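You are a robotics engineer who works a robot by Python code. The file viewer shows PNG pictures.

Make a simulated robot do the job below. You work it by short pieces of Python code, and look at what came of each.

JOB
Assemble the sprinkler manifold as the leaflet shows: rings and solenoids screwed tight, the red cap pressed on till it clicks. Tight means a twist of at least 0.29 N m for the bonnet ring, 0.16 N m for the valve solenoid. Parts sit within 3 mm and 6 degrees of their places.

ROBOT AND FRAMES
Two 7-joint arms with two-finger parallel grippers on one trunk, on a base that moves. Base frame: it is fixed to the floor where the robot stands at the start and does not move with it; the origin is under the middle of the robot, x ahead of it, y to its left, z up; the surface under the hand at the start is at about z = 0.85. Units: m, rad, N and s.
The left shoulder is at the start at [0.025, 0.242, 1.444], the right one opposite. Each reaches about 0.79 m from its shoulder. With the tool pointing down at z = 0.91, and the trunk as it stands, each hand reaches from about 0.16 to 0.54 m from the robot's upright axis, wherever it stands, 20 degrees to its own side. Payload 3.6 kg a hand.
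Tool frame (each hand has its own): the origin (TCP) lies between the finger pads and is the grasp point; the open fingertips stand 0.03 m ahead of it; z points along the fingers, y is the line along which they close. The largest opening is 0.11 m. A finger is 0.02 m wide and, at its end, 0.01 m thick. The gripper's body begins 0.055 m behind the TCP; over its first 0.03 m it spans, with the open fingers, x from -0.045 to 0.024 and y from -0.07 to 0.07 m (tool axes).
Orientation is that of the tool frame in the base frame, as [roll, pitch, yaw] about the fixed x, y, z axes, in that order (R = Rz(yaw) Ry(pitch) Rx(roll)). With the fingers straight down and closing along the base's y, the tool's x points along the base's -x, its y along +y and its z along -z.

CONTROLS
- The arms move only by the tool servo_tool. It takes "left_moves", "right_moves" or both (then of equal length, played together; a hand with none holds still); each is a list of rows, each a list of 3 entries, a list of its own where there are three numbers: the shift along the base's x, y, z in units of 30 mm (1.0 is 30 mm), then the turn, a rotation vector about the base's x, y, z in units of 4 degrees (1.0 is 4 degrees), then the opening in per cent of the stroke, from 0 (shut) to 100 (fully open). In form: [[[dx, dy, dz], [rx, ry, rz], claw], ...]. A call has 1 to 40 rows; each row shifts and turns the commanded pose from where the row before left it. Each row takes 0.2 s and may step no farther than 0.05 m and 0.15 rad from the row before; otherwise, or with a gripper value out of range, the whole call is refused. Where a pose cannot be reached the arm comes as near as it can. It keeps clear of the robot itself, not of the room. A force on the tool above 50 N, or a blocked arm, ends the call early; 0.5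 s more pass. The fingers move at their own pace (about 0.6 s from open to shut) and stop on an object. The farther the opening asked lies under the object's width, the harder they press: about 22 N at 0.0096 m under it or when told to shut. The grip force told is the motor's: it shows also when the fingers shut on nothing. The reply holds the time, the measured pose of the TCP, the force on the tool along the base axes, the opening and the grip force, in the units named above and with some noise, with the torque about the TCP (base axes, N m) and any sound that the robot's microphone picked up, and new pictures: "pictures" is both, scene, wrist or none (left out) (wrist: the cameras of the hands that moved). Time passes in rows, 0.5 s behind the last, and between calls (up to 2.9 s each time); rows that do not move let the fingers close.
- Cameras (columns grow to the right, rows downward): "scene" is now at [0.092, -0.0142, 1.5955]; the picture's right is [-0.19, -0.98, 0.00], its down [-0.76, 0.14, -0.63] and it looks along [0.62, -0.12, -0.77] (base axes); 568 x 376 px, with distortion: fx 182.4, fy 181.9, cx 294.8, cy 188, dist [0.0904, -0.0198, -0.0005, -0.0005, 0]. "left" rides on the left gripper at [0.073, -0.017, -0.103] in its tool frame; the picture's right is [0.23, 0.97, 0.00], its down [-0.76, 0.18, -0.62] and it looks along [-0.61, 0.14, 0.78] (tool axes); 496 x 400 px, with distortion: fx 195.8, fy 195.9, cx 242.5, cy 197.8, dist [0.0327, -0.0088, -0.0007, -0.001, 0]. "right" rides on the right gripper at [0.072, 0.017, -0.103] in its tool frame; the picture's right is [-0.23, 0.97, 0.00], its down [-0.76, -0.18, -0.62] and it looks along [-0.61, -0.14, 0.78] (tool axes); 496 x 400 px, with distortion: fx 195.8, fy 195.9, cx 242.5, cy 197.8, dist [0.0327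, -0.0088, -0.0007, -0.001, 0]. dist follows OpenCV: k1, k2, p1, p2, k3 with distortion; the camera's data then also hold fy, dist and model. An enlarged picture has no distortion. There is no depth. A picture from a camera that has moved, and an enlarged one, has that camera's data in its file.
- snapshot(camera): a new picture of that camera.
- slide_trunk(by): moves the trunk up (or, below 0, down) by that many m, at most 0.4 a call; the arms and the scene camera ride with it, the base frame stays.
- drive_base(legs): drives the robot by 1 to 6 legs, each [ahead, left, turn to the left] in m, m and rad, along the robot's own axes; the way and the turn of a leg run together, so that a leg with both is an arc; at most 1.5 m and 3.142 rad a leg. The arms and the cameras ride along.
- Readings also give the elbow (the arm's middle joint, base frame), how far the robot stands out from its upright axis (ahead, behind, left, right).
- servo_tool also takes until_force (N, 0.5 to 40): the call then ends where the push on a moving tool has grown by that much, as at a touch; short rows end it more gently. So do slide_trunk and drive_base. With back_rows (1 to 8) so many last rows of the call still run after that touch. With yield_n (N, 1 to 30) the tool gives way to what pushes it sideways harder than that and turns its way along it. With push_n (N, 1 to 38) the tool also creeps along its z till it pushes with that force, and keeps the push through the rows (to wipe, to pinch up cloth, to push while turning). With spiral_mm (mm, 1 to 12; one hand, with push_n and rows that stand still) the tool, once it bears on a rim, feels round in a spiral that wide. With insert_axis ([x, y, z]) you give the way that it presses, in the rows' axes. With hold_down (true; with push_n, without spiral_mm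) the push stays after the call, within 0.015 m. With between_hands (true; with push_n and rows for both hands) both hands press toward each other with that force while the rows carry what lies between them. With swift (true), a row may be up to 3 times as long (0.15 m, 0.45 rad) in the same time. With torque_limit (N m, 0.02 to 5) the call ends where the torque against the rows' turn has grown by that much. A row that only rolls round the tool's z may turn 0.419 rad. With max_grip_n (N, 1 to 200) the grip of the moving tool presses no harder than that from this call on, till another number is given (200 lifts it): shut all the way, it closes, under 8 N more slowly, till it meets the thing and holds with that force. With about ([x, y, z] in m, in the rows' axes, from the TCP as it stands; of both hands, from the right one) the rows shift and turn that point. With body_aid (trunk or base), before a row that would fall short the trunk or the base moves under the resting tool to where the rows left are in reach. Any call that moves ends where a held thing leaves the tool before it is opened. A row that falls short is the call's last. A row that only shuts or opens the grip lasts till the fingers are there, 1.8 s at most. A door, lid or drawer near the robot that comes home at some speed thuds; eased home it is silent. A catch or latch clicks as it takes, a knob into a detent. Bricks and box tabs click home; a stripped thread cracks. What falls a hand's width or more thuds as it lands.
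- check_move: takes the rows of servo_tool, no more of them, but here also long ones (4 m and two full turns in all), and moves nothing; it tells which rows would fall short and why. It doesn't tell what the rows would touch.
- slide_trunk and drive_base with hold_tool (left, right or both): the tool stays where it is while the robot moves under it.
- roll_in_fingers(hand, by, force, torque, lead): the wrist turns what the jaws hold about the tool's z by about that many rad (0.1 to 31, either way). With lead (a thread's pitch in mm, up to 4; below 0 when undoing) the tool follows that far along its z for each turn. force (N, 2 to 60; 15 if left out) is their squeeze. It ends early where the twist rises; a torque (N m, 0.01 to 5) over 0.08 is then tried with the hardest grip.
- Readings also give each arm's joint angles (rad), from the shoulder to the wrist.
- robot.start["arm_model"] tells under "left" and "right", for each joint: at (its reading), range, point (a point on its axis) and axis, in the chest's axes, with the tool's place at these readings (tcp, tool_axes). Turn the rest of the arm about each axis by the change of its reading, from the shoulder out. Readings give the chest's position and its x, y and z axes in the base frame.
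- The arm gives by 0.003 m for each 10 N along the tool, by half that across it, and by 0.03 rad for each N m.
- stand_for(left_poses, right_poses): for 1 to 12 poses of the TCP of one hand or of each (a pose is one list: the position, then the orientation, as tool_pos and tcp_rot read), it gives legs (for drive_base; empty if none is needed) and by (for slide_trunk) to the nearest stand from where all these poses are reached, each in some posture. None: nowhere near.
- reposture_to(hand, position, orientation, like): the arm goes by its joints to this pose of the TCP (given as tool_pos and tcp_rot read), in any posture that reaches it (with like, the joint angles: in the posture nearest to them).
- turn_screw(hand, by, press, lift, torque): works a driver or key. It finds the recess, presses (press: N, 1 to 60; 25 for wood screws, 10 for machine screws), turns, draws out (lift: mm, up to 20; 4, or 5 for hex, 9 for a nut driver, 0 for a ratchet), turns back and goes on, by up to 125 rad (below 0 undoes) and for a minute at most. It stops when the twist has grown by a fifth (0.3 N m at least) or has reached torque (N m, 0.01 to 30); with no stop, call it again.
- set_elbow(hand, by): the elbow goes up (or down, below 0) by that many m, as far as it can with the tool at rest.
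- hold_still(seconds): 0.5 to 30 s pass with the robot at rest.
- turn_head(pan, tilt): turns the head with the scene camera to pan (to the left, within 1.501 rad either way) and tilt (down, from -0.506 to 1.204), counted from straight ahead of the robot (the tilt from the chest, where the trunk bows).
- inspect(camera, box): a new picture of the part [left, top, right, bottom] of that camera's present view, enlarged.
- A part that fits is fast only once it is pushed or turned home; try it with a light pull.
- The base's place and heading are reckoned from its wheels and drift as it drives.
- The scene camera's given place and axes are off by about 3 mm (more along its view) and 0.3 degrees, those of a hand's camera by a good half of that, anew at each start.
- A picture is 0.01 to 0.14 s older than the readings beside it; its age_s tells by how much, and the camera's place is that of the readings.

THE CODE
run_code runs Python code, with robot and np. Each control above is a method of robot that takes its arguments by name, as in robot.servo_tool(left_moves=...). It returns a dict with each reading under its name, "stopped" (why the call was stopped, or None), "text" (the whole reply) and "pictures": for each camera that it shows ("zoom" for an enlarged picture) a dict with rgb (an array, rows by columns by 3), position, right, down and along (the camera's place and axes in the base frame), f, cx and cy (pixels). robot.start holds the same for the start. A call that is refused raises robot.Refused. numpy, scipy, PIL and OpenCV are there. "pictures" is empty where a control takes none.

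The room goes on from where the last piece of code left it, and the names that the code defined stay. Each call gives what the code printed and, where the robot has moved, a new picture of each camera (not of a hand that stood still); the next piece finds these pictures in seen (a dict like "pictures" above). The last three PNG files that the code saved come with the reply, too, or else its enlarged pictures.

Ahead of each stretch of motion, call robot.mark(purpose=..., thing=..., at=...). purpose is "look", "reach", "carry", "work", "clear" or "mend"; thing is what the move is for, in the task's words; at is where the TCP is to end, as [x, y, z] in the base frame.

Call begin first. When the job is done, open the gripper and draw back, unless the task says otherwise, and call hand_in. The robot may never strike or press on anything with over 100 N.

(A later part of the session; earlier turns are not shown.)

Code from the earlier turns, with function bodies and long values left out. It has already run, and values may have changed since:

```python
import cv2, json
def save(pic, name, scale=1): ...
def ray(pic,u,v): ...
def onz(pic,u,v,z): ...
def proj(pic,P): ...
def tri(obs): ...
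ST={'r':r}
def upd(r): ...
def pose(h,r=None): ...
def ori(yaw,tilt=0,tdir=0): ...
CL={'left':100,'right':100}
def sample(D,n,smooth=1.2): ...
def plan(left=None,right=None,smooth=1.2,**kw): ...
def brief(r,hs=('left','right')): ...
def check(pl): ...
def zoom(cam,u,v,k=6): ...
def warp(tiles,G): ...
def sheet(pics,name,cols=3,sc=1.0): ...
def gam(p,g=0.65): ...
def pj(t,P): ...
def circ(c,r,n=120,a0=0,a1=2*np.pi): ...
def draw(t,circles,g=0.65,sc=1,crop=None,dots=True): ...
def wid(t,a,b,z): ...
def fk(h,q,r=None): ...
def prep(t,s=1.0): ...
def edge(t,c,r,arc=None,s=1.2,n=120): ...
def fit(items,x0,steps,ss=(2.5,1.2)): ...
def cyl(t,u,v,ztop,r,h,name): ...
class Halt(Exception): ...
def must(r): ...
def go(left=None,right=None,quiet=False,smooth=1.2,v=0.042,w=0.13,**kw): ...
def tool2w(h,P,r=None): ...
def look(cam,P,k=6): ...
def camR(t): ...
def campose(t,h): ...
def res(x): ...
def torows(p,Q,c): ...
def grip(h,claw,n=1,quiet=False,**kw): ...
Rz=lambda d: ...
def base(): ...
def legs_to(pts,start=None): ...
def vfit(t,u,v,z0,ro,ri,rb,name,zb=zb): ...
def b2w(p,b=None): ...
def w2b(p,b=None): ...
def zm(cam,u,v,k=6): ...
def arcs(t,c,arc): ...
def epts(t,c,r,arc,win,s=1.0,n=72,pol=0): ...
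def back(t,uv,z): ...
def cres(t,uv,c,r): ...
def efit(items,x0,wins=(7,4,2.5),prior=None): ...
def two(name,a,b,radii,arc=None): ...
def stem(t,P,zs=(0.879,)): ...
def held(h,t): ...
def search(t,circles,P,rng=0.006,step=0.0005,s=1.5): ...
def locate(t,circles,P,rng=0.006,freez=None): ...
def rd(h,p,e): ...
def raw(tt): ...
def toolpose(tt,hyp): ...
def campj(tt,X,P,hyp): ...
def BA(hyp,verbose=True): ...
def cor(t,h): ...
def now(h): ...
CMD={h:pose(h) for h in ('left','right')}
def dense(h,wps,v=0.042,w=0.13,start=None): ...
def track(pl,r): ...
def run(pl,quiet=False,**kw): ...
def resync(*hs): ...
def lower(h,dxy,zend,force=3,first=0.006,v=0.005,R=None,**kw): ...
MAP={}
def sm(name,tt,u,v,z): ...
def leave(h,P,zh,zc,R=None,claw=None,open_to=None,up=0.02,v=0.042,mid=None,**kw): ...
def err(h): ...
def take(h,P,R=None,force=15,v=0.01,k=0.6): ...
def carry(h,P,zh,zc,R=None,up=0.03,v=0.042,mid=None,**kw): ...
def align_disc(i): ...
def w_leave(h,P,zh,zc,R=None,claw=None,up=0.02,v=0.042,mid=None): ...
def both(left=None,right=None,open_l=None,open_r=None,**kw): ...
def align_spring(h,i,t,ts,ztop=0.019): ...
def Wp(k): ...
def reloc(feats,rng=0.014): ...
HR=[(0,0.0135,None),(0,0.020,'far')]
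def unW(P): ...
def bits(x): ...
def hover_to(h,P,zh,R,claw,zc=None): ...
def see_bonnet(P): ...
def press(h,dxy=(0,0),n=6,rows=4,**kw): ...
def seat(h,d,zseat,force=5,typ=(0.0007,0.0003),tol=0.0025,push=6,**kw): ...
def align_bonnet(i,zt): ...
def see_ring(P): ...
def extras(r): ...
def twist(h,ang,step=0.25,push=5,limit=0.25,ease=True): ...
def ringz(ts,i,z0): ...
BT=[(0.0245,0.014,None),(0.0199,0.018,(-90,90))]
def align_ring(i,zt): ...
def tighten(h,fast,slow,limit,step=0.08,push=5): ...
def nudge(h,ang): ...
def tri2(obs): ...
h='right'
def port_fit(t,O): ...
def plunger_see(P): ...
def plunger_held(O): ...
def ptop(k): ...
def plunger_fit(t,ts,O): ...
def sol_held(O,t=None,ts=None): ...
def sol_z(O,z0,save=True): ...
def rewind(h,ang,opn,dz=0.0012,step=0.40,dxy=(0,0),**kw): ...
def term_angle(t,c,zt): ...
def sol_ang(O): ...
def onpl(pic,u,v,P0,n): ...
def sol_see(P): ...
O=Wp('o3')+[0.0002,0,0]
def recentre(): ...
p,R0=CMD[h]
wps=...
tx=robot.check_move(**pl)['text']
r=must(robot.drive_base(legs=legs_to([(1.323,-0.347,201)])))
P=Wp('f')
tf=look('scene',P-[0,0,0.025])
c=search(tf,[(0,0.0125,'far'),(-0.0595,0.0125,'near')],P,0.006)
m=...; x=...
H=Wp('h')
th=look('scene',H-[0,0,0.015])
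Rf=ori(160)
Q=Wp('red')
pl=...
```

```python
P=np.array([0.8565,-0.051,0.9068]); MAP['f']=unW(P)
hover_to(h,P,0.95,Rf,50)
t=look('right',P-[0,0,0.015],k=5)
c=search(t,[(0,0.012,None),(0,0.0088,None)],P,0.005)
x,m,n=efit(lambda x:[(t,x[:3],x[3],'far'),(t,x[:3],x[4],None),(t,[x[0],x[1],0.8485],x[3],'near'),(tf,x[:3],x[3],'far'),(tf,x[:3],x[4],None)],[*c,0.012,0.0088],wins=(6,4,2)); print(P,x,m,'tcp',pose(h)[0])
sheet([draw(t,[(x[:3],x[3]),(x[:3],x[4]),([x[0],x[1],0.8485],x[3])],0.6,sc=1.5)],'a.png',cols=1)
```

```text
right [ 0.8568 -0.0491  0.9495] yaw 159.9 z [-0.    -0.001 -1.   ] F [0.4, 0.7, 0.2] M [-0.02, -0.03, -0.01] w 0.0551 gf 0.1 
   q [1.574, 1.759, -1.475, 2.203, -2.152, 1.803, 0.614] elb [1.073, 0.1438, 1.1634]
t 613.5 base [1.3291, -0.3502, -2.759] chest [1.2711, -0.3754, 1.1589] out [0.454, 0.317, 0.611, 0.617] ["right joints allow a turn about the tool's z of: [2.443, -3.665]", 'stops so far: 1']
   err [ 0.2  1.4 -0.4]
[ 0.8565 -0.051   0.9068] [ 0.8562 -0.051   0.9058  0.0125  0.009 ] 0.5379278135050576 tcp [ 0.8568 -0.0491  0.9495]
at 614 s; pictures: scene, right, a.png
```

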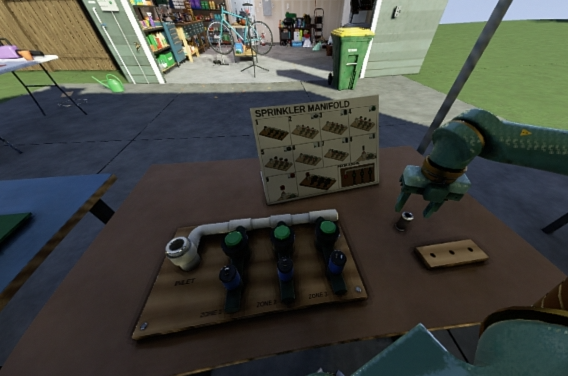

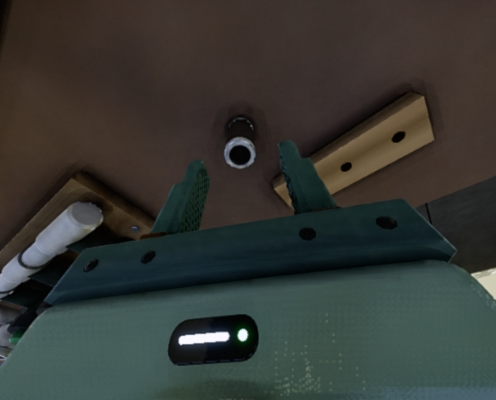

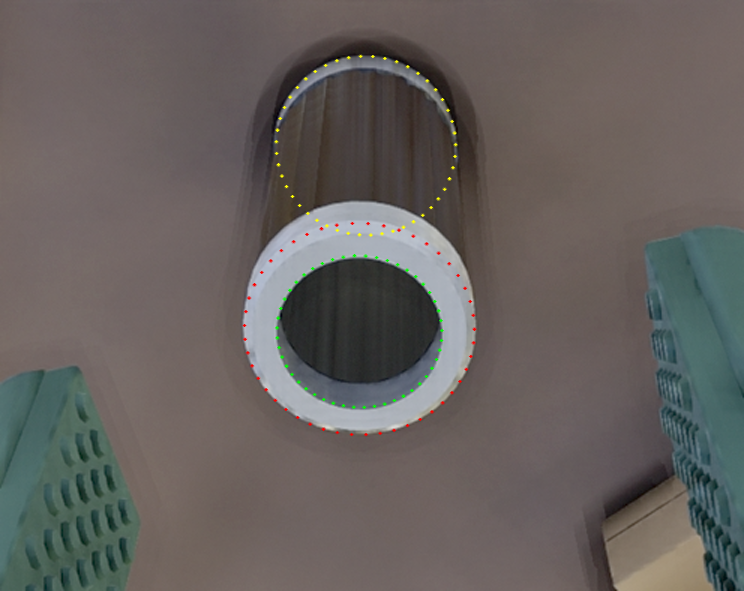

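```python
S=np.array([0.8562,-0.051,0.9228])
take(h,S,Rf,force=12,k=0.5)
assert 0.02<ST['r']['right_grip_width']<0.028
p,R=pose(h); FB=0.8485-p[2]; print('bottom below TCP',FB,'off',(S-p)*1000)
H=Wp('h')
robot.mark(purpose='carry',thing='filter',at=[H[0],H[1],0.981])
p0,R0=CMD[h]
go(right=[([p0[0],p0[1],p0[2]+0.025],R0,None,0.02),([p0[0]+0.002,p0[1]-0.04,1.005],R0,None,0.035),([0.865,-0.2,1.04],R0,None,0.042),([0.895,-0.45,1.045],R0,None,0.042),([H[0]-0.005,H[1]+0.02,1.045],R0,None,0.035),([H[0],H[1],1.04],R0,None,0.016),([H[0],H[1],0.9545-FB],R0,None,0.007)])
t=look('right',H+[0,0,0.02],k=4); ts=look('scene',H+[0,0,0.02])
sheet([gam(t,0.6),gam(ts,0.6)],'a.png',cols=2,sc=1.6)
```

```text
right [ 0.8585 -0.0528  0.9237] yaw 159.9 z [ 0.     0.001 -1.   ] F [0.0, -1.3, 0.4] M [-0.01, -0.03, 0.0] w 0.024 gf 11.2 
   q [1.618, 1.742, -1.602, 2.197, -2.173, 1.719, 0.667] elb [1.07, 0.1402, 1.1553]
t 616.6 base [1.3291, -0.3502, -2.759] chest [1.2709, -0.3755, 1.1584] out [0.454, 0.317, 0.611, 0.617] ["right joints allow a turn about the tool's z of: [2.269, -3.665]", 'stops so far: 1']
   err [ 1.8 -0.8  0.5]
bottom below TCP -0.07519999999999993 off [-2.3  1.8 -0.9]
right [ 0.933  -0.6192  1.0301] yaw 159.9 z [ 0.     0.001 -1.   ] F [1.2, 0.6, -0.4] M [0.03, -0.02, -0.02] w 0.024 gf 10.7 
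   q [1.805, -0.124, -1.428, 1.26, -2.292, 2.129, 1.386] elb [0.9052, -0.3343, 1.1794]
t 621.4 base [1.3291, -0.3502, -2.759] chest [1.2712, -0.3757, 1.1594] out [0.534, 0.317, 0.611, 0.301] ["right joints allow a turn about the tool's z of: [1.92, -4.538]", 'stops so far: 1']
   err [1.  0.7 0.3]
at 621 s; pictures: scene, right, a.png
```

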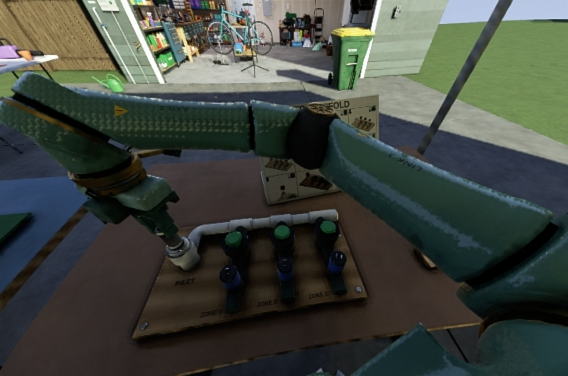

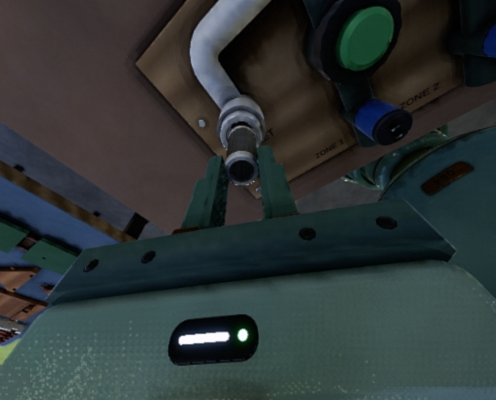

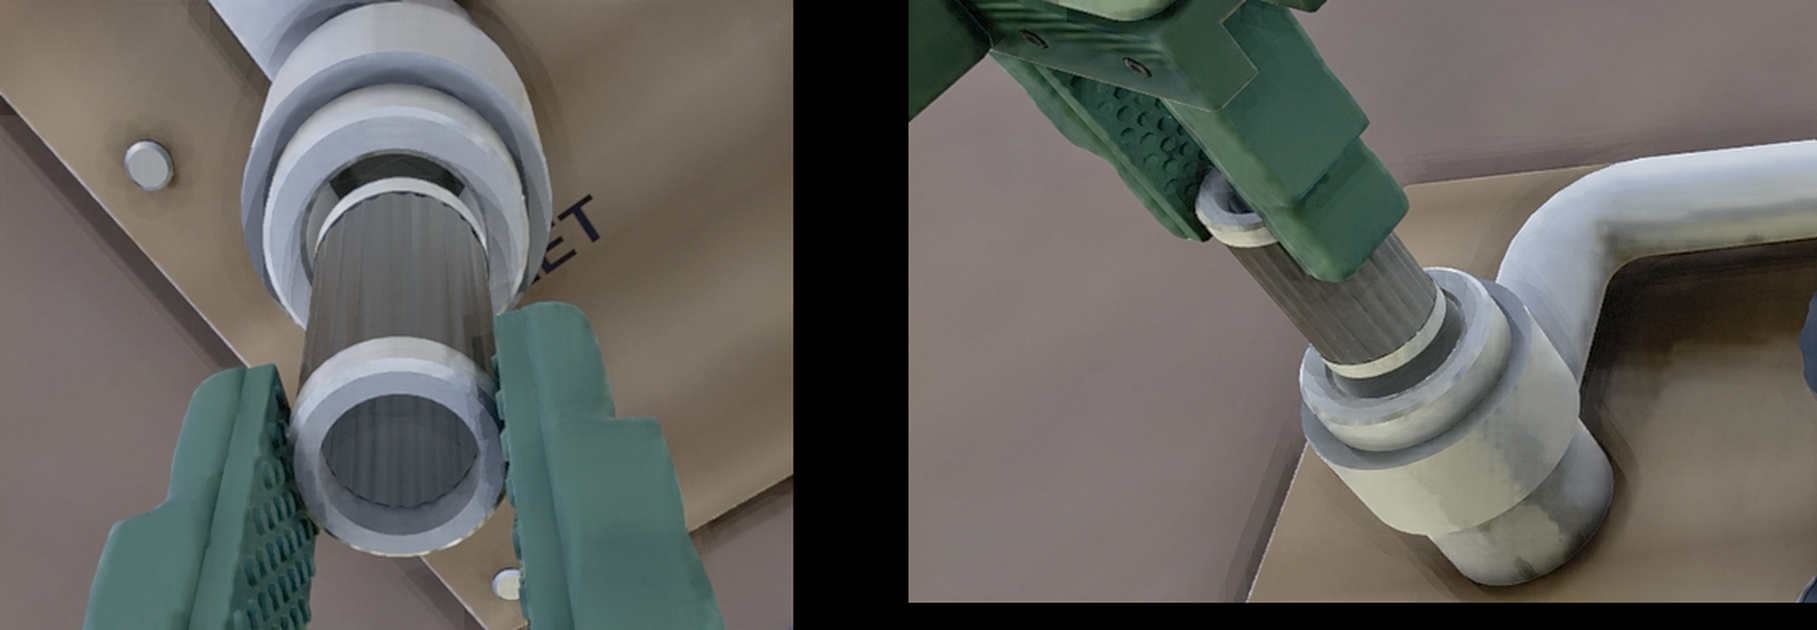

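```python
p,R=pose(h); zb=p[2]+FB; zt=zb+0.0573
HC=[(0,0.0143,(-70,70)),(0,0.0188,(-100,100)),(-0.012,0.024,(-90,90))]
x,m,n=efit(lambda x:[(t,[x[0],x[1],0.949],x[2],(-70,70)),(t,[x[0],x[1],0.949],x[3],(-100,100)),(t,[x[0],x[1],x[4]],x[5],(-90,90))],[H[0],H[1],0.0143,0.0188,0.937,0.024],wins=(6,4,2)); print('housing hand',x,m,n); hh=x
x,m,n=efit(lambda x:[(ts,[x[0],x[1],0.949],hh[2],(-70,70)),(ts,[x[0],x[1],0.949],hh[3],(-90,90)),(ts,[x[0],x[1],hh[4]],hh[5],(-90,90))],[H[0],H[1]],wins=(4,3,2)); print('housing scene',x,m,n); hs=x
y1,m,n=efit(lambda x:[(t,[x[0],x[1],zb],0.0125,(-75,75))],[p[0]-0.002,p[1]+0.001],wins=(8,4,2)); print('bottom hand',y1,m)
y2,m,n=efit(lambda x:[(ts,[x[0],x[1],zb],0.0125,(-75,75))],[p[0]-0.002,p[1]+0.001],wins=(6,4,2)); print('bottom scene',y2,m)
y3,m,n=efit(lambda x:[(t,[x[0],x[1],zt],0.009,None)],[p[0]-0.002,p[1]+0.001],wins=(8,4,2)); print('top hand',y3,m)
y4,m,n=efit(lambda x:[(t,x,0.0125,(-75,75)),(ts,x,0.0125,(-75,75))],[*y1,zb],wins=(6,4,2)); print('bottom both',y4,m,zb)
print('d',np.round((hh[:2]-y1)*1000,1),np.round((hs-y2)*1000,1),np.round((0.5*(hh[:2]+hs)-y4[:2])*1000,1))
sheet([draw(t,[([*hh[:2],0.949],hh[2]),([*hh[:2],0.949],hh[3]),([*hh[:2],hh[4]],hh[5]),([*y1,zb],0.0125),([*y3,zt],0.009)],0.7,sc=1.8),draw(ts,[([*hs,0.949],hh[2]),([*hs,0.949],hh[3]),([*hs,hh[4]],hh[5]),([*y2,zb],0.0125)],0.7,sc=3,crop=(H,360))],'a.png',cols=2)
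```

```text
housing hand [ 0.9329 -0.6207  0.0148  0.02    0.9342  0.025 ] 0.36843491488726327 [67, 65, 67]
housing scene [ 0.9315 -0.6201] 0.4699653156111342 [30, 67, 46]
bottom hand [ 0.9325 -0.6195] 0.20483539953710286
bottom scene [ 0.9309 -0.6205] 0.007877616609058967
top hand [ 0.9302 -0.6177] 0.521487058948312
bottom both [ 0.932  -0.6192  0.9569] 0.2223080210159985 0.9549000000000001
d [ 0.3 -1.2] [0.7 0.5] [ 0.2 -1.2]
at 621 s; pictures: a.png
```

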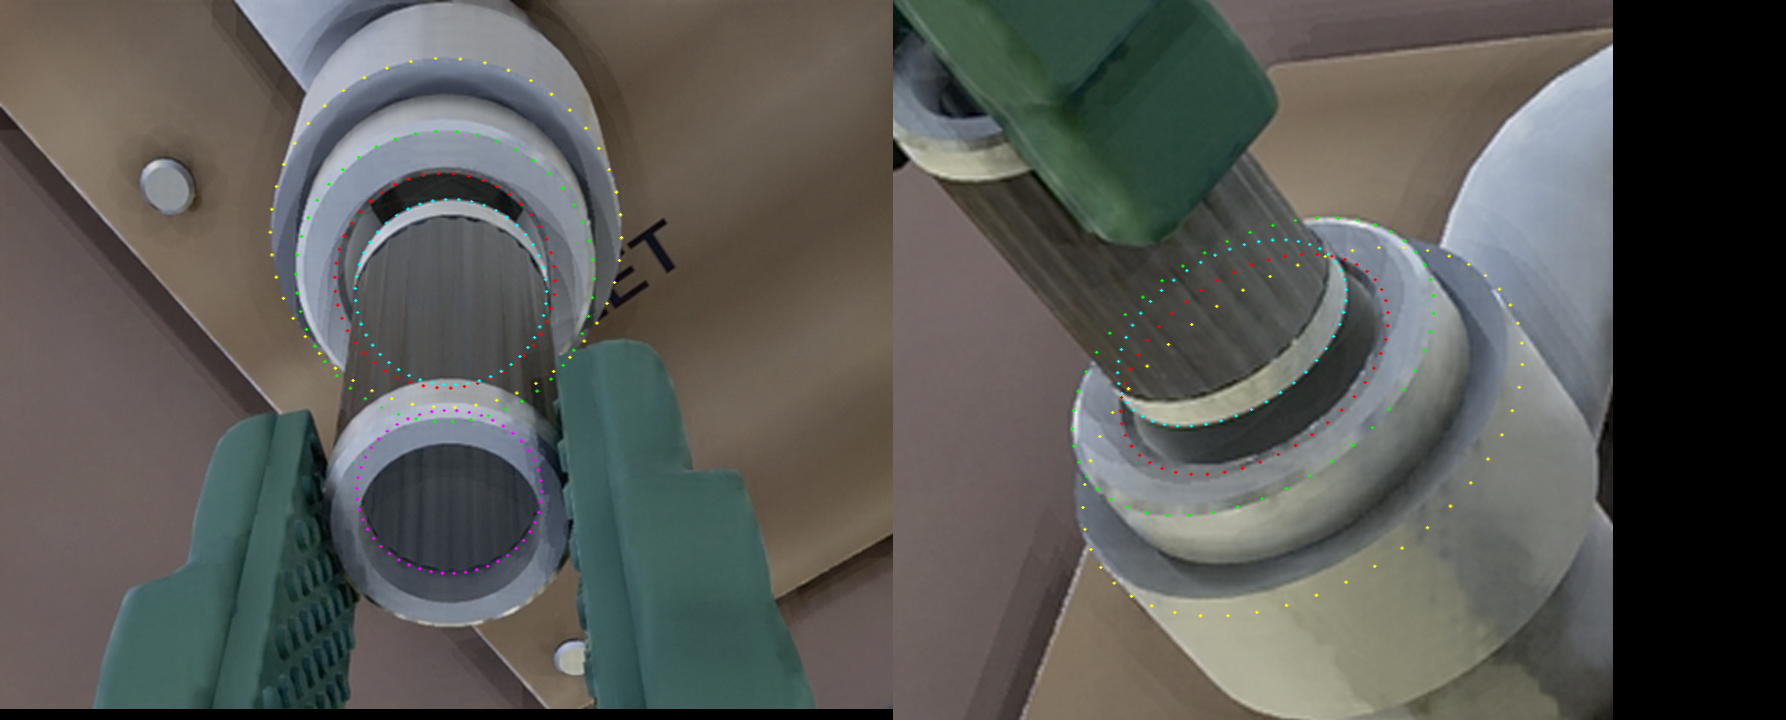

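```python
d=np.array([0.0002,-0.0008]); goal=pose(h)[0][:2]+d
r=lower(h,d+0.5*err(h)[:2],0.981,force=5,first=0.003,v=0.005)
p=pose(h)[0]; print('left over',np.round((goal-p[:2])*1000,1),'bottom z',p[2]+FB,'top',p[2]+FB+0.0573)
t=look('right',H+[0,0,0.005],k=4); ts=look('scene',H+[0,0,0.01])
sheet([gam(t,0.6),gam(ts,0.6)],'a.png',cols=2,sc=1.6)
```

```text
NO touch [ 0.9337 -0.6208  0.9813] moved [  0.7  -1.6 -48.8] err [ 0.8 -0.3  0.2] F [-1.6, 0.6, 0.2] M [0.01, 0.06, 0.02] w 0.024
left over [-0.5  0.8] bottom z 0.9061 top 0.9634
at 624 s; pictures: scene, right, a.png
```

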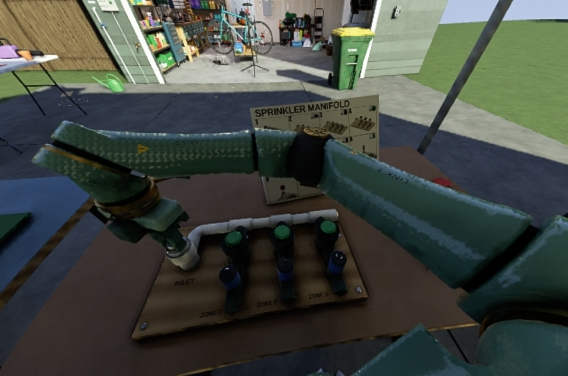

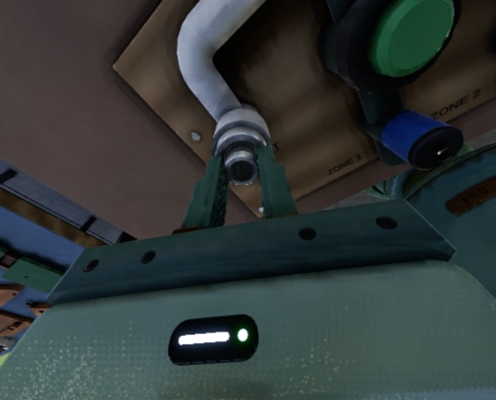

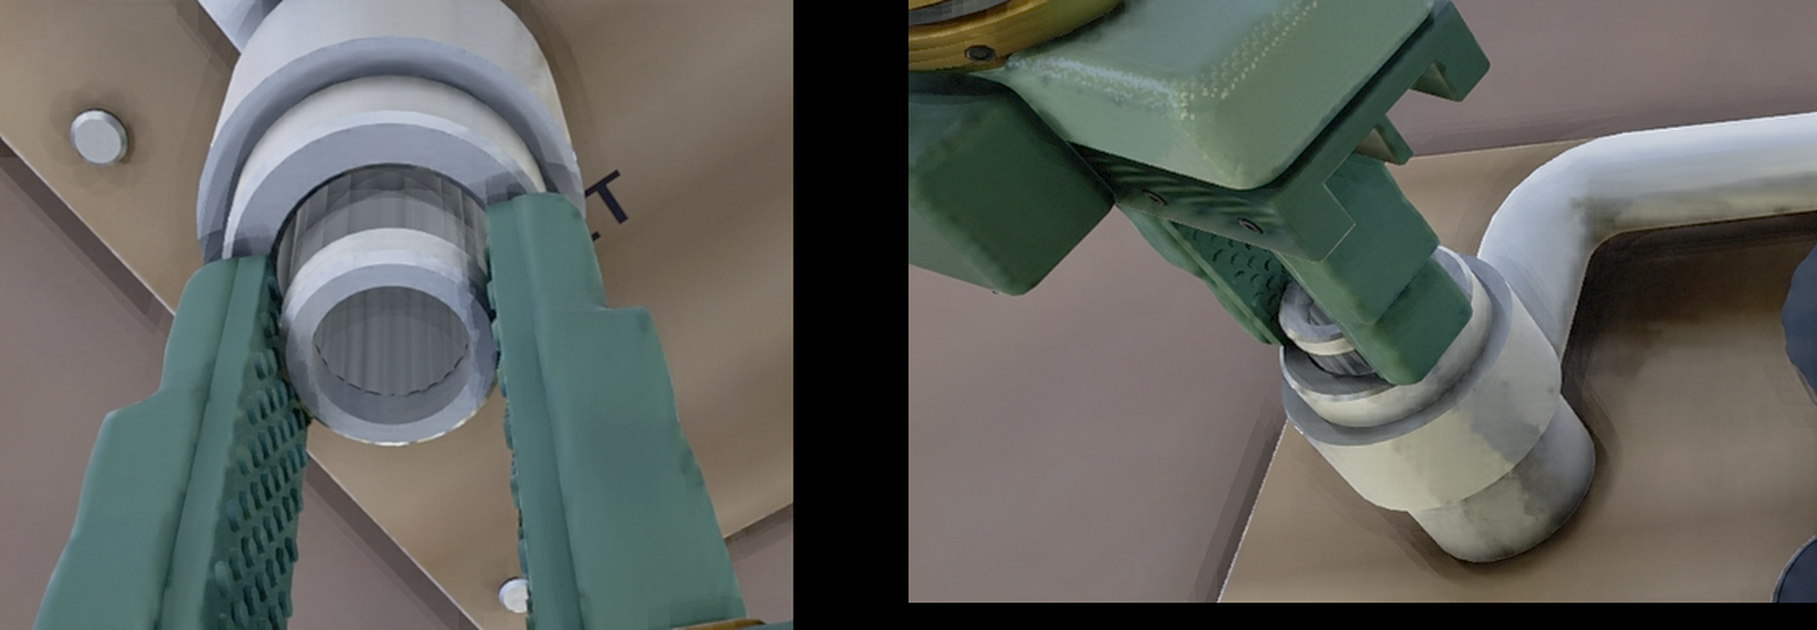

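```python
resync('right'); p,R0=CMD[h]; P=Wp('red'); print(P)
robot.mark(purpose='reach',thing='red cap',at=[P[0],P[1],0.886])
CL[h]=42
wps=[([p[0],p[1],p[2]+0.02],R0,42,0.015),([p[0]-0.004,p[1]+0.025,1.022],R0,50,0.03),([0.88,-0.3,1.025],Rf,73,0.042),([0.81,-0.02,1.0],Rf,73,0.042),([P[0]+0.014,P[1]-0.02,0.965],Rf,73,0.04),([P[0],P[1],0.938],Rf,73,0.025),([P[0],P[1],0.924],Rf,73,0.01)]
pl=plan(right=wps); pl['right_moves'].insert(0,[[0,0,0],[0,0,0],42]); print(len(pl['right_moves']))
tx=robot.check_move(**pl)['text']; print(tx); assert 'short' not in tx
must(run(pl))
t=look('right',P-[0,0,0.012],k=4)
c=search(t,[(0,0.0243,'far'),(-0.0313,0.0245,'near')],P,0.005)
x,m,n=efit(lambda x:[(t,x[:3],x[3],'far'),(t,x[:3],x[4],'near'),(t,[x[0],x[1],0.8485],x[3],'near')],[*c,0.0245,0.023],wins=(5,3,2),prior=[1,1,0.001,1,1]); print(P,x,m,'tcp',pose(h)[0])
ts=look('scene',H+[0,0,0.005]); y,m,n=efit(lambda x:[(ts,[H[0],H[1],x[0]],0.009,None),(ts,[H[0],H[1],x[0]-0.0005],0.0123,'far')],[0.961],wins=(8,4,2)); print('filter top',y,m)
sheet([draw(t,[(x[:3],x[3]),(x[:3],x[4]),([x[0],x[1],0.8485],x[3])],0.6,sc=1.5),draw(ts,[([H[0],H[1],y[0]],0.009),([H[0],H[1],y[0]],0.0123),(H,0.02)],0.7,sc=3,crop=(H,300))],'a.png',cols=2)
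```

```text
[0.7028 0.1534 0.8798]
27
every row is in reach
right [0.7005 0.155  0.9232] yaw 160.1 z [-0.002 -0.003 -1.   ] F [0.5, 0.8, -0.2] M [0.0, 0.03, 0.01] w 0.0801 gf 0.0 
   q [1.433, 1.428, -1.344, 0.949, -2.11, 1.78, -0.305] elb [0.9831, 0.0949, 1.1403]
t 630.2 base [1.3291, -0.3502, -2.759] chest [1.2729, -0.375, 1.1587] out [0.46, 0.317, 0.611, 0.793] ["right joints allow a turn about the tool's z of: [3.316, -2.618]", 'stops so far: 1']
   err [-1.7  1.2 -0.6]
[0.7028 0.1534 0.8798] [0.7031 0.1538 0.8791 0.0244 0.0222] 0.2516174189986211 tcp [0.7005 0.155  0.9232]
filter top [0.9606] 0.5009661597181636
at 630 s; pictures: scene, right, a.png
```

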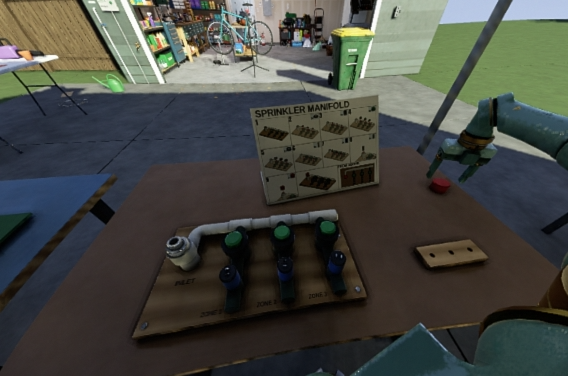

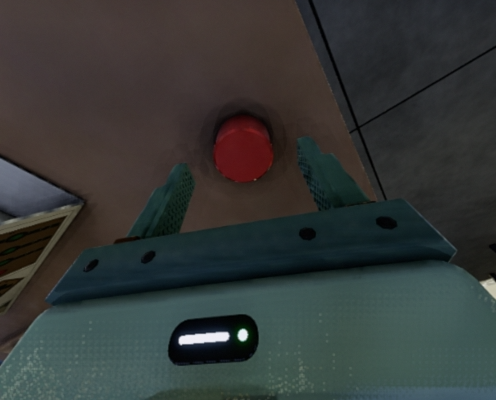

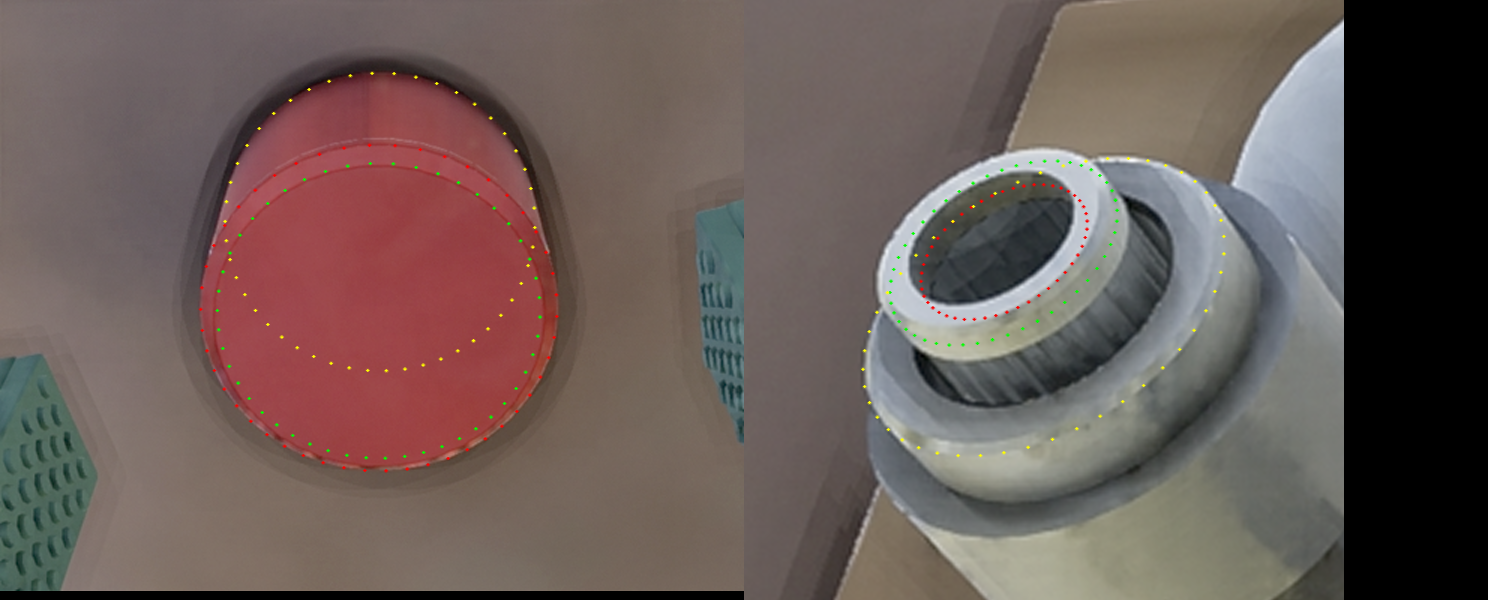

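```python
y,m,n=efit(lambda x:[(ts,[H[0],H[1],x[0]],0.009,None),(ts,[H[0],H[1],x[0]-0.0005],0.0123,'far')],[0.9636],wins=(3,2)); print('filter top',y,m)
z9=robot.inspect(camera='scene',box=[272,182,296,202])['pictures']['zoom']
sheet([draw(ts,[([H[0],H[1],y[0]],0.009),([H[0],H[1],y[0]],0.0123),(H,0.02)],0.7,sc=3,crop=(H,300)),cv2.resize(gam(z9,0.7),None,fx=1.5,fy=1.5)],'a.png',cols=2)
```

```text
filter top [0.9638] 0.23600057765804155
at 630 s; pictures: a.png
```

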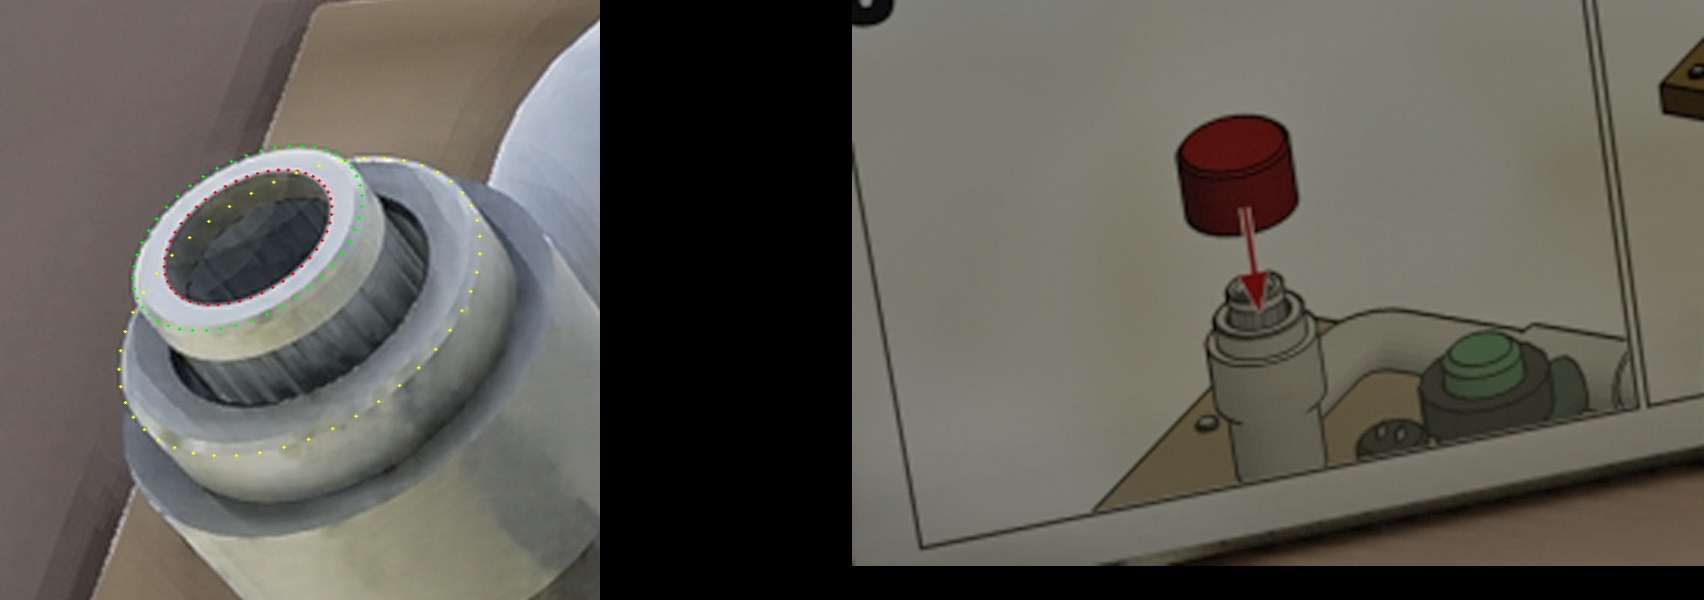

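```python
S=np.array([0.7031,0.1538,0.886])
take(h,S,Rf,force=200,k=0.5)
assert 0.044<ST['r']['right_grip_width']<0.053
p,R=pose(h); CB=0.8485-p[2]; print('bottom below TCP',CB,'off',(S-p)*1000)
H=np.array([0.9322,-0.6204,0.949])
robot.mark(purpose='carry',thing='red cap',at=[H[0],H[1],0.975])
p0,R0=CMD[h]
go(right=[([p0[0],p0[1],p0[2]+0.025],R0,None,0.02),([p0[0]+0.025,p0[1]-0.03,0.975],R0,None,0.035),([0.82,-0.04,1.015],R0,None,0.042),([0.89,-0.4,1.03],R0,None,0.042),([H[0]-0.005,H[1]+0.02,1.028],R0,None,0.035),([H[0],H[1],1.022],R0,None,0.016),([H[0],H[1],0.968-CB],R0,None,0.007)])
t=look('right',H+[0,0,0.025],k=3.5); ts=look('scene',H+[0,0,0.02])
sheet([gam(t,0.6),gam(ts,0.6)],'a.png',cols=2,sc=1.6)
```

```text
right [0.7033 0.1537 0.8852] yaw 159.9 z [-0.002 -0.003 -1.   ] F [-0.5, 0.0, 1.1] M [0.03, 0.03, -0.02] w 0.0481 gf 22.1 
   q [1.323, 1.414, -1.353, 0.942, -1.995, 1.639, -0.244] elb [0.9845, 0.0951, 1.1306]
t 632.6 base [1.3291, -0.3502, -2.759] chest [1.273, -0.3751, 1.1587] out [0.457, 0.317, 0.611, 0.791] ["right joints allow a turn about the tool's z of: [3.142, -2.618]", 'stops so far: 1']
   err [-0.5  0.4 -0.8]
bottom below TCP -0.036699999999999955 off [-0.2  0.1  0.8]
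right [ 0.9331 -0.6207  1.0036] yaw 159.9 z [-0.002 -0.003 -1.   ] F [0.2, 0.1, -0.3] M [-0.03, -0.03, 0.04] w 0.0481 gf 22.2 
   q [1.693, -0.131, -1.374, 1.271, -2.447, 2.175, 1.356] elb [0.9072, -0.3355, 1.148]
t 638.6 base [1.3291, -0.3502, -2.759] chest [1.273, -0.3754, 1.1587] out [0.534, 0.317, 0.611, 0.301] ["right joints allow a turn about the tool's z of: [1.745, -4.538]", 'stops so far: 1']
   err [ 0.7 -0.2 -0.8]
at 639 s; pictures: scene, right, a.png
```

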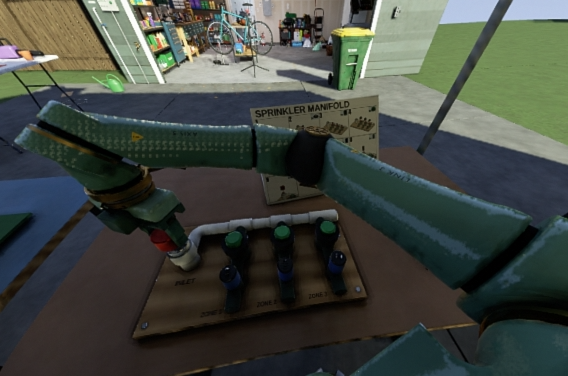

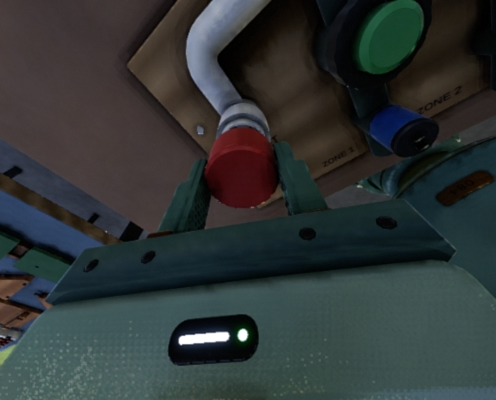

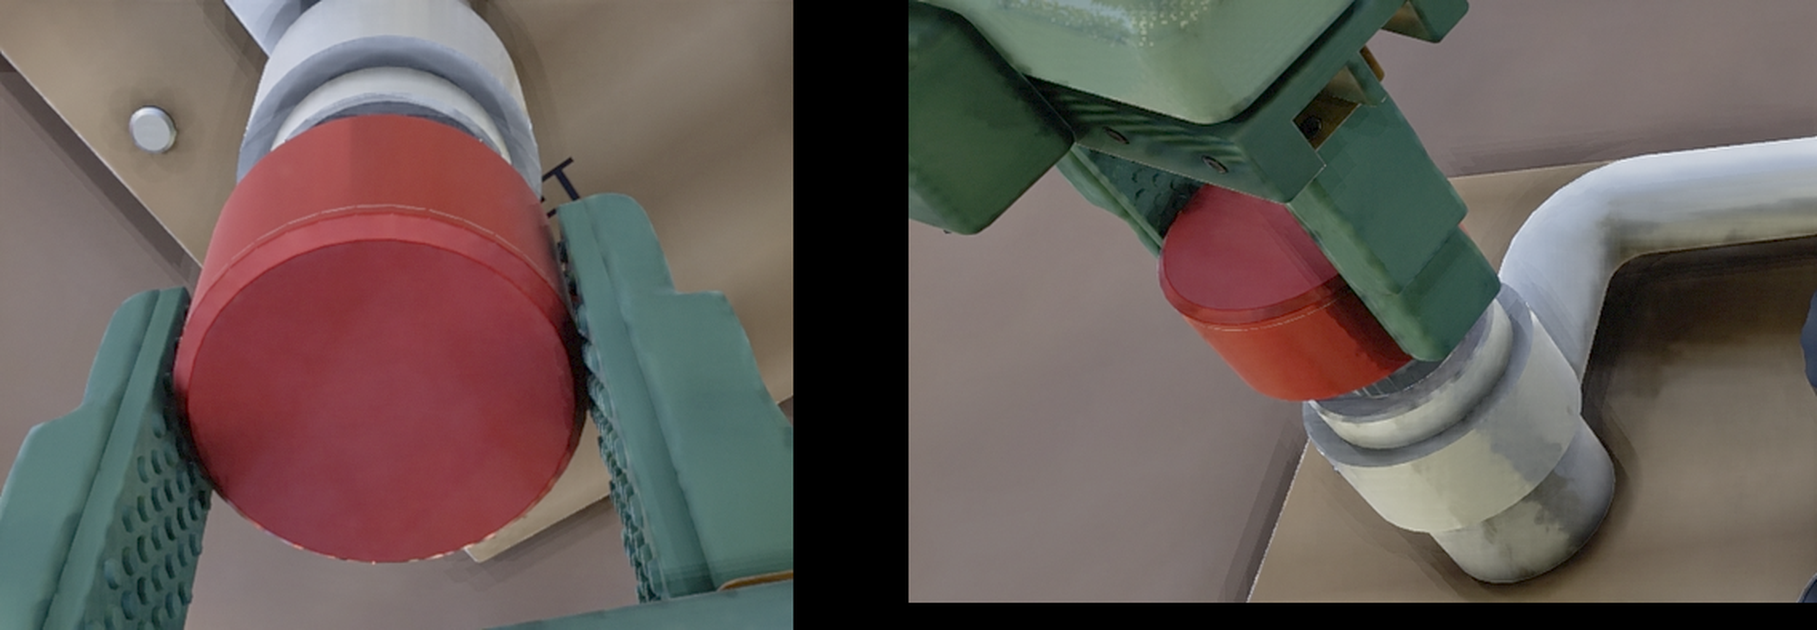

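```python
p,R=pose(h); zb=p[2]+CB; zt=zb+0.0312
a,m,n=efit(lambda x:[(t,[x[0],x[1],0.9342],0.025,(-75,75))],H[:2],wins=(6,4,2)); print('collar hand',a,m)
b,m,n=efit(lambda x:[(ts,[x[0],x[1],0.949],0.0188,(-70,70)),(ts,[x[0],x[1],x[2]],0.025,(-85,85))],[*H[:2],0.9365],wins=(5,3,2),prior=[1,1,0.0005]); print('collar scene',b,m)
b2,m,n=efit(lambda x:[(t,x[:3],x[3],(-75,75)),(ts,x[:3],x[3],(-85,85))],[*H[:2],0.9355,0.0248],wins=(6,3,2)); print('collar both',b2,m)
y1,m,n=efit(lambda x:[(t,[x[0],x[1],zb],0.0244,(-60,60)),(t,[x[0],x[1],zt],0.0225,(-60,60))],p[:2],wins=(6,4,2)); print('cap hand',y1,m)
y2,m,n=efit(lambda x:[(ts,[x[0],x[1],zb],0.0244,(-80,0)),(ts,[x[0],x[1],zt],0.0225,(-110,-10))],p[:2],wins=(6,4,2)); print('cap scene',y2,m,'tcp',p)
print('d',np.round((a-y1)*1000,1),np.round((b[:2]-y2)*1000,1),np.round((b2[:2]-0.5*(y1+y2))*1000,1))
sheet([draw(t,[([*a,0.9342],0.025),([*y1,zb],0.0244),([*y1,zt],0.0225)],0.7,sc=1.8),draw(ts,[([*b[:2],0.949],0.0188),(b,0.025),([*y2,zb],0.0244),([*y2,zt],0.0225)],0.7,sc=3,crop=(H+[0,0,0.02],360))],'a.png',cols=2)
```

```text
collar hand [ 0.9334 -0.6206] 0.27279346697448925
collar scene [ 0.9327 -0.6196  0.9402] 0.4465048438034548
collar both [ 0.932  -0.6197  0.9386  0.0246] 0.2974710600581959
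cap hand [ 0.9334 -0.6211] 0.9939298361437718
cap scene [ 0.9346 -0.6214] 0.5864414130680863 tcp [ 0.9331 -0.6207  1.0036]
d [-0.1  0.6] [-1.8  1.8] [-2.   1.5]
at 639 s; pictures: a.png
```

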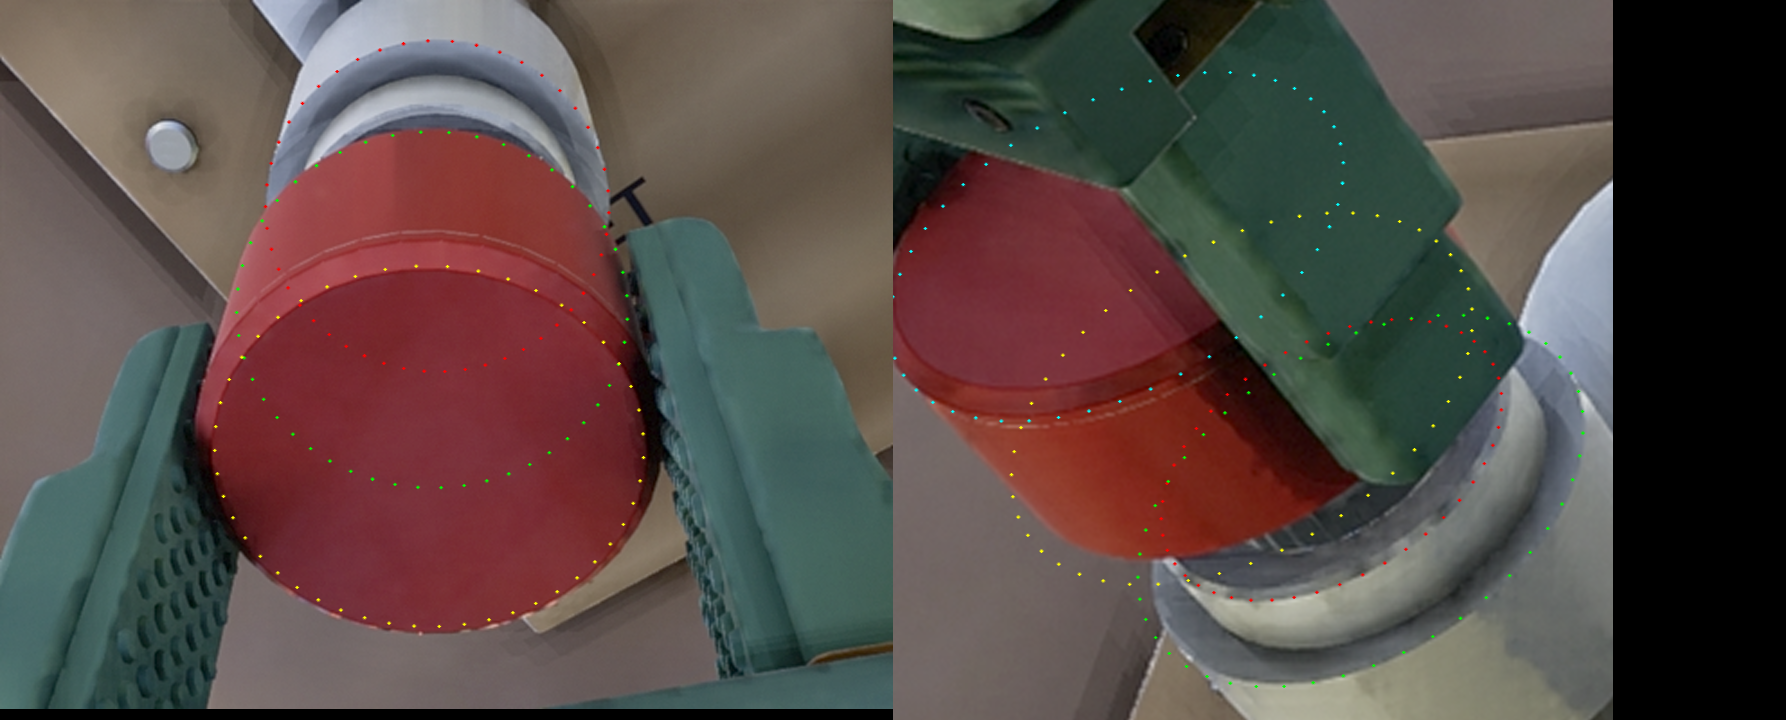

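```python
C=[(0,0.0244,(-85,-5)),(0.0312,0.0225,(-110,-10))]
c=search(ts,C,[p[0],p[1],zb],0.005,0.00025); c,m,n=locate(ts,C,c,0); print('cap scene',c,m)
cb,m,n=efit(lambda x:[(ts,[x[0],x[1],x[2]],0.0244,(-85,-5)),(ts,[x[0],x[1],x[2]+0.0312],0.0225,(-110,-10)),(t,[x[0],x[1],x[2]],0.0244,(-60,60)),(t,[x[0],x[1],x[2]+0.0312],0.0225,(-60,60))],[*(0.5*(c[:2]+y1)),zb+0.001],wins=(8,4,2)); print('cap both',cb,m,zb)
hb,m,n=efit(lambda x:[(t,[x[0],x[1],x[2]],0.0248,(-75,75)),(ts,[x[0],x[1],x[2]],0.0248,(-85,85))],[*H[:2],0.937],wins=(6,3,2)); print('collar both',hb,m)
print('d',np.round((hb[:2]-cb[:2])*1000,1))
sheet([draw(t,[(hb,0.0248),(cb,0.0244),(cb+[0,0,0.0312],0.0225)],0.7,sc=1.8),draw(ts,[(hb,0.0248),(cb,0.0244),(cb+[0,0,0.0312],0.0225)],0.7,sc=2.4,crop=(H+[0,0,0.022],360))],'a.png',cols=2)
```

```text
cap scene [ 0.9312 -0.6225  0.9669] 0.52
cap both [ 0.9327 -0.6206  0.9694] 0.5475955360110354 0.9669000000000001
collar both [ 0.9321 -0.6198  0.9392] 0.5403183962680095
d [-0.5  0.8]
at 639 s; pictures: a.png
```

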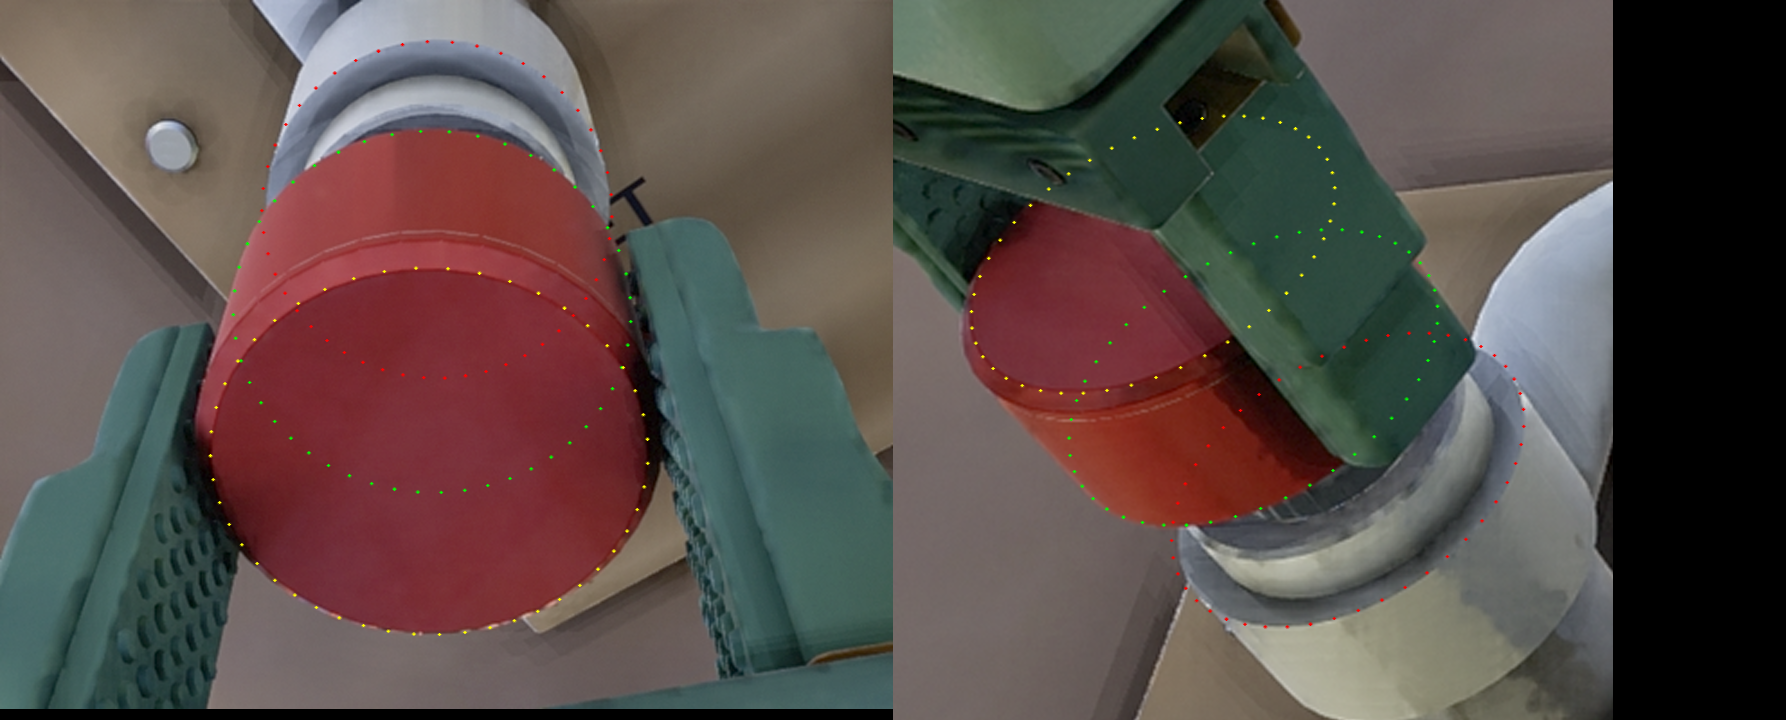

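```python
d=np.array([-0.0006,0.0007]); goal=pose(h)[0][:2]+d
r=lower(h,d+0.4*err(h)[:2],0.970,force=6,first=0.005,v=0.004)
p=pose(h)[0]; print('left over',np.round((goal-p[:2])*1000,1),'gap to collar',round((p[2]-0.9734)*1000,1))
t=look('right',H+[0,0,0.005],k=3.5); ts=look('scene',H+[0,0,0.005])
sheet([gam(t,0.6),gam(ts,0.6)],'a.png',cols=2,sc=1.6)
```

```text
touch [ 0.9325 -0.621   0.9753] moved [ -0.6  -0.3 -28.3] err [ 0.4 -1.1 -0. ] F [-0.1, -0.2, -0.6] M [-0.03, -0.02, -0.02] w 0.0481
left over [0. 1.] gap to collar 1.9
at 641 s; pictures: scene, right, a.png
```

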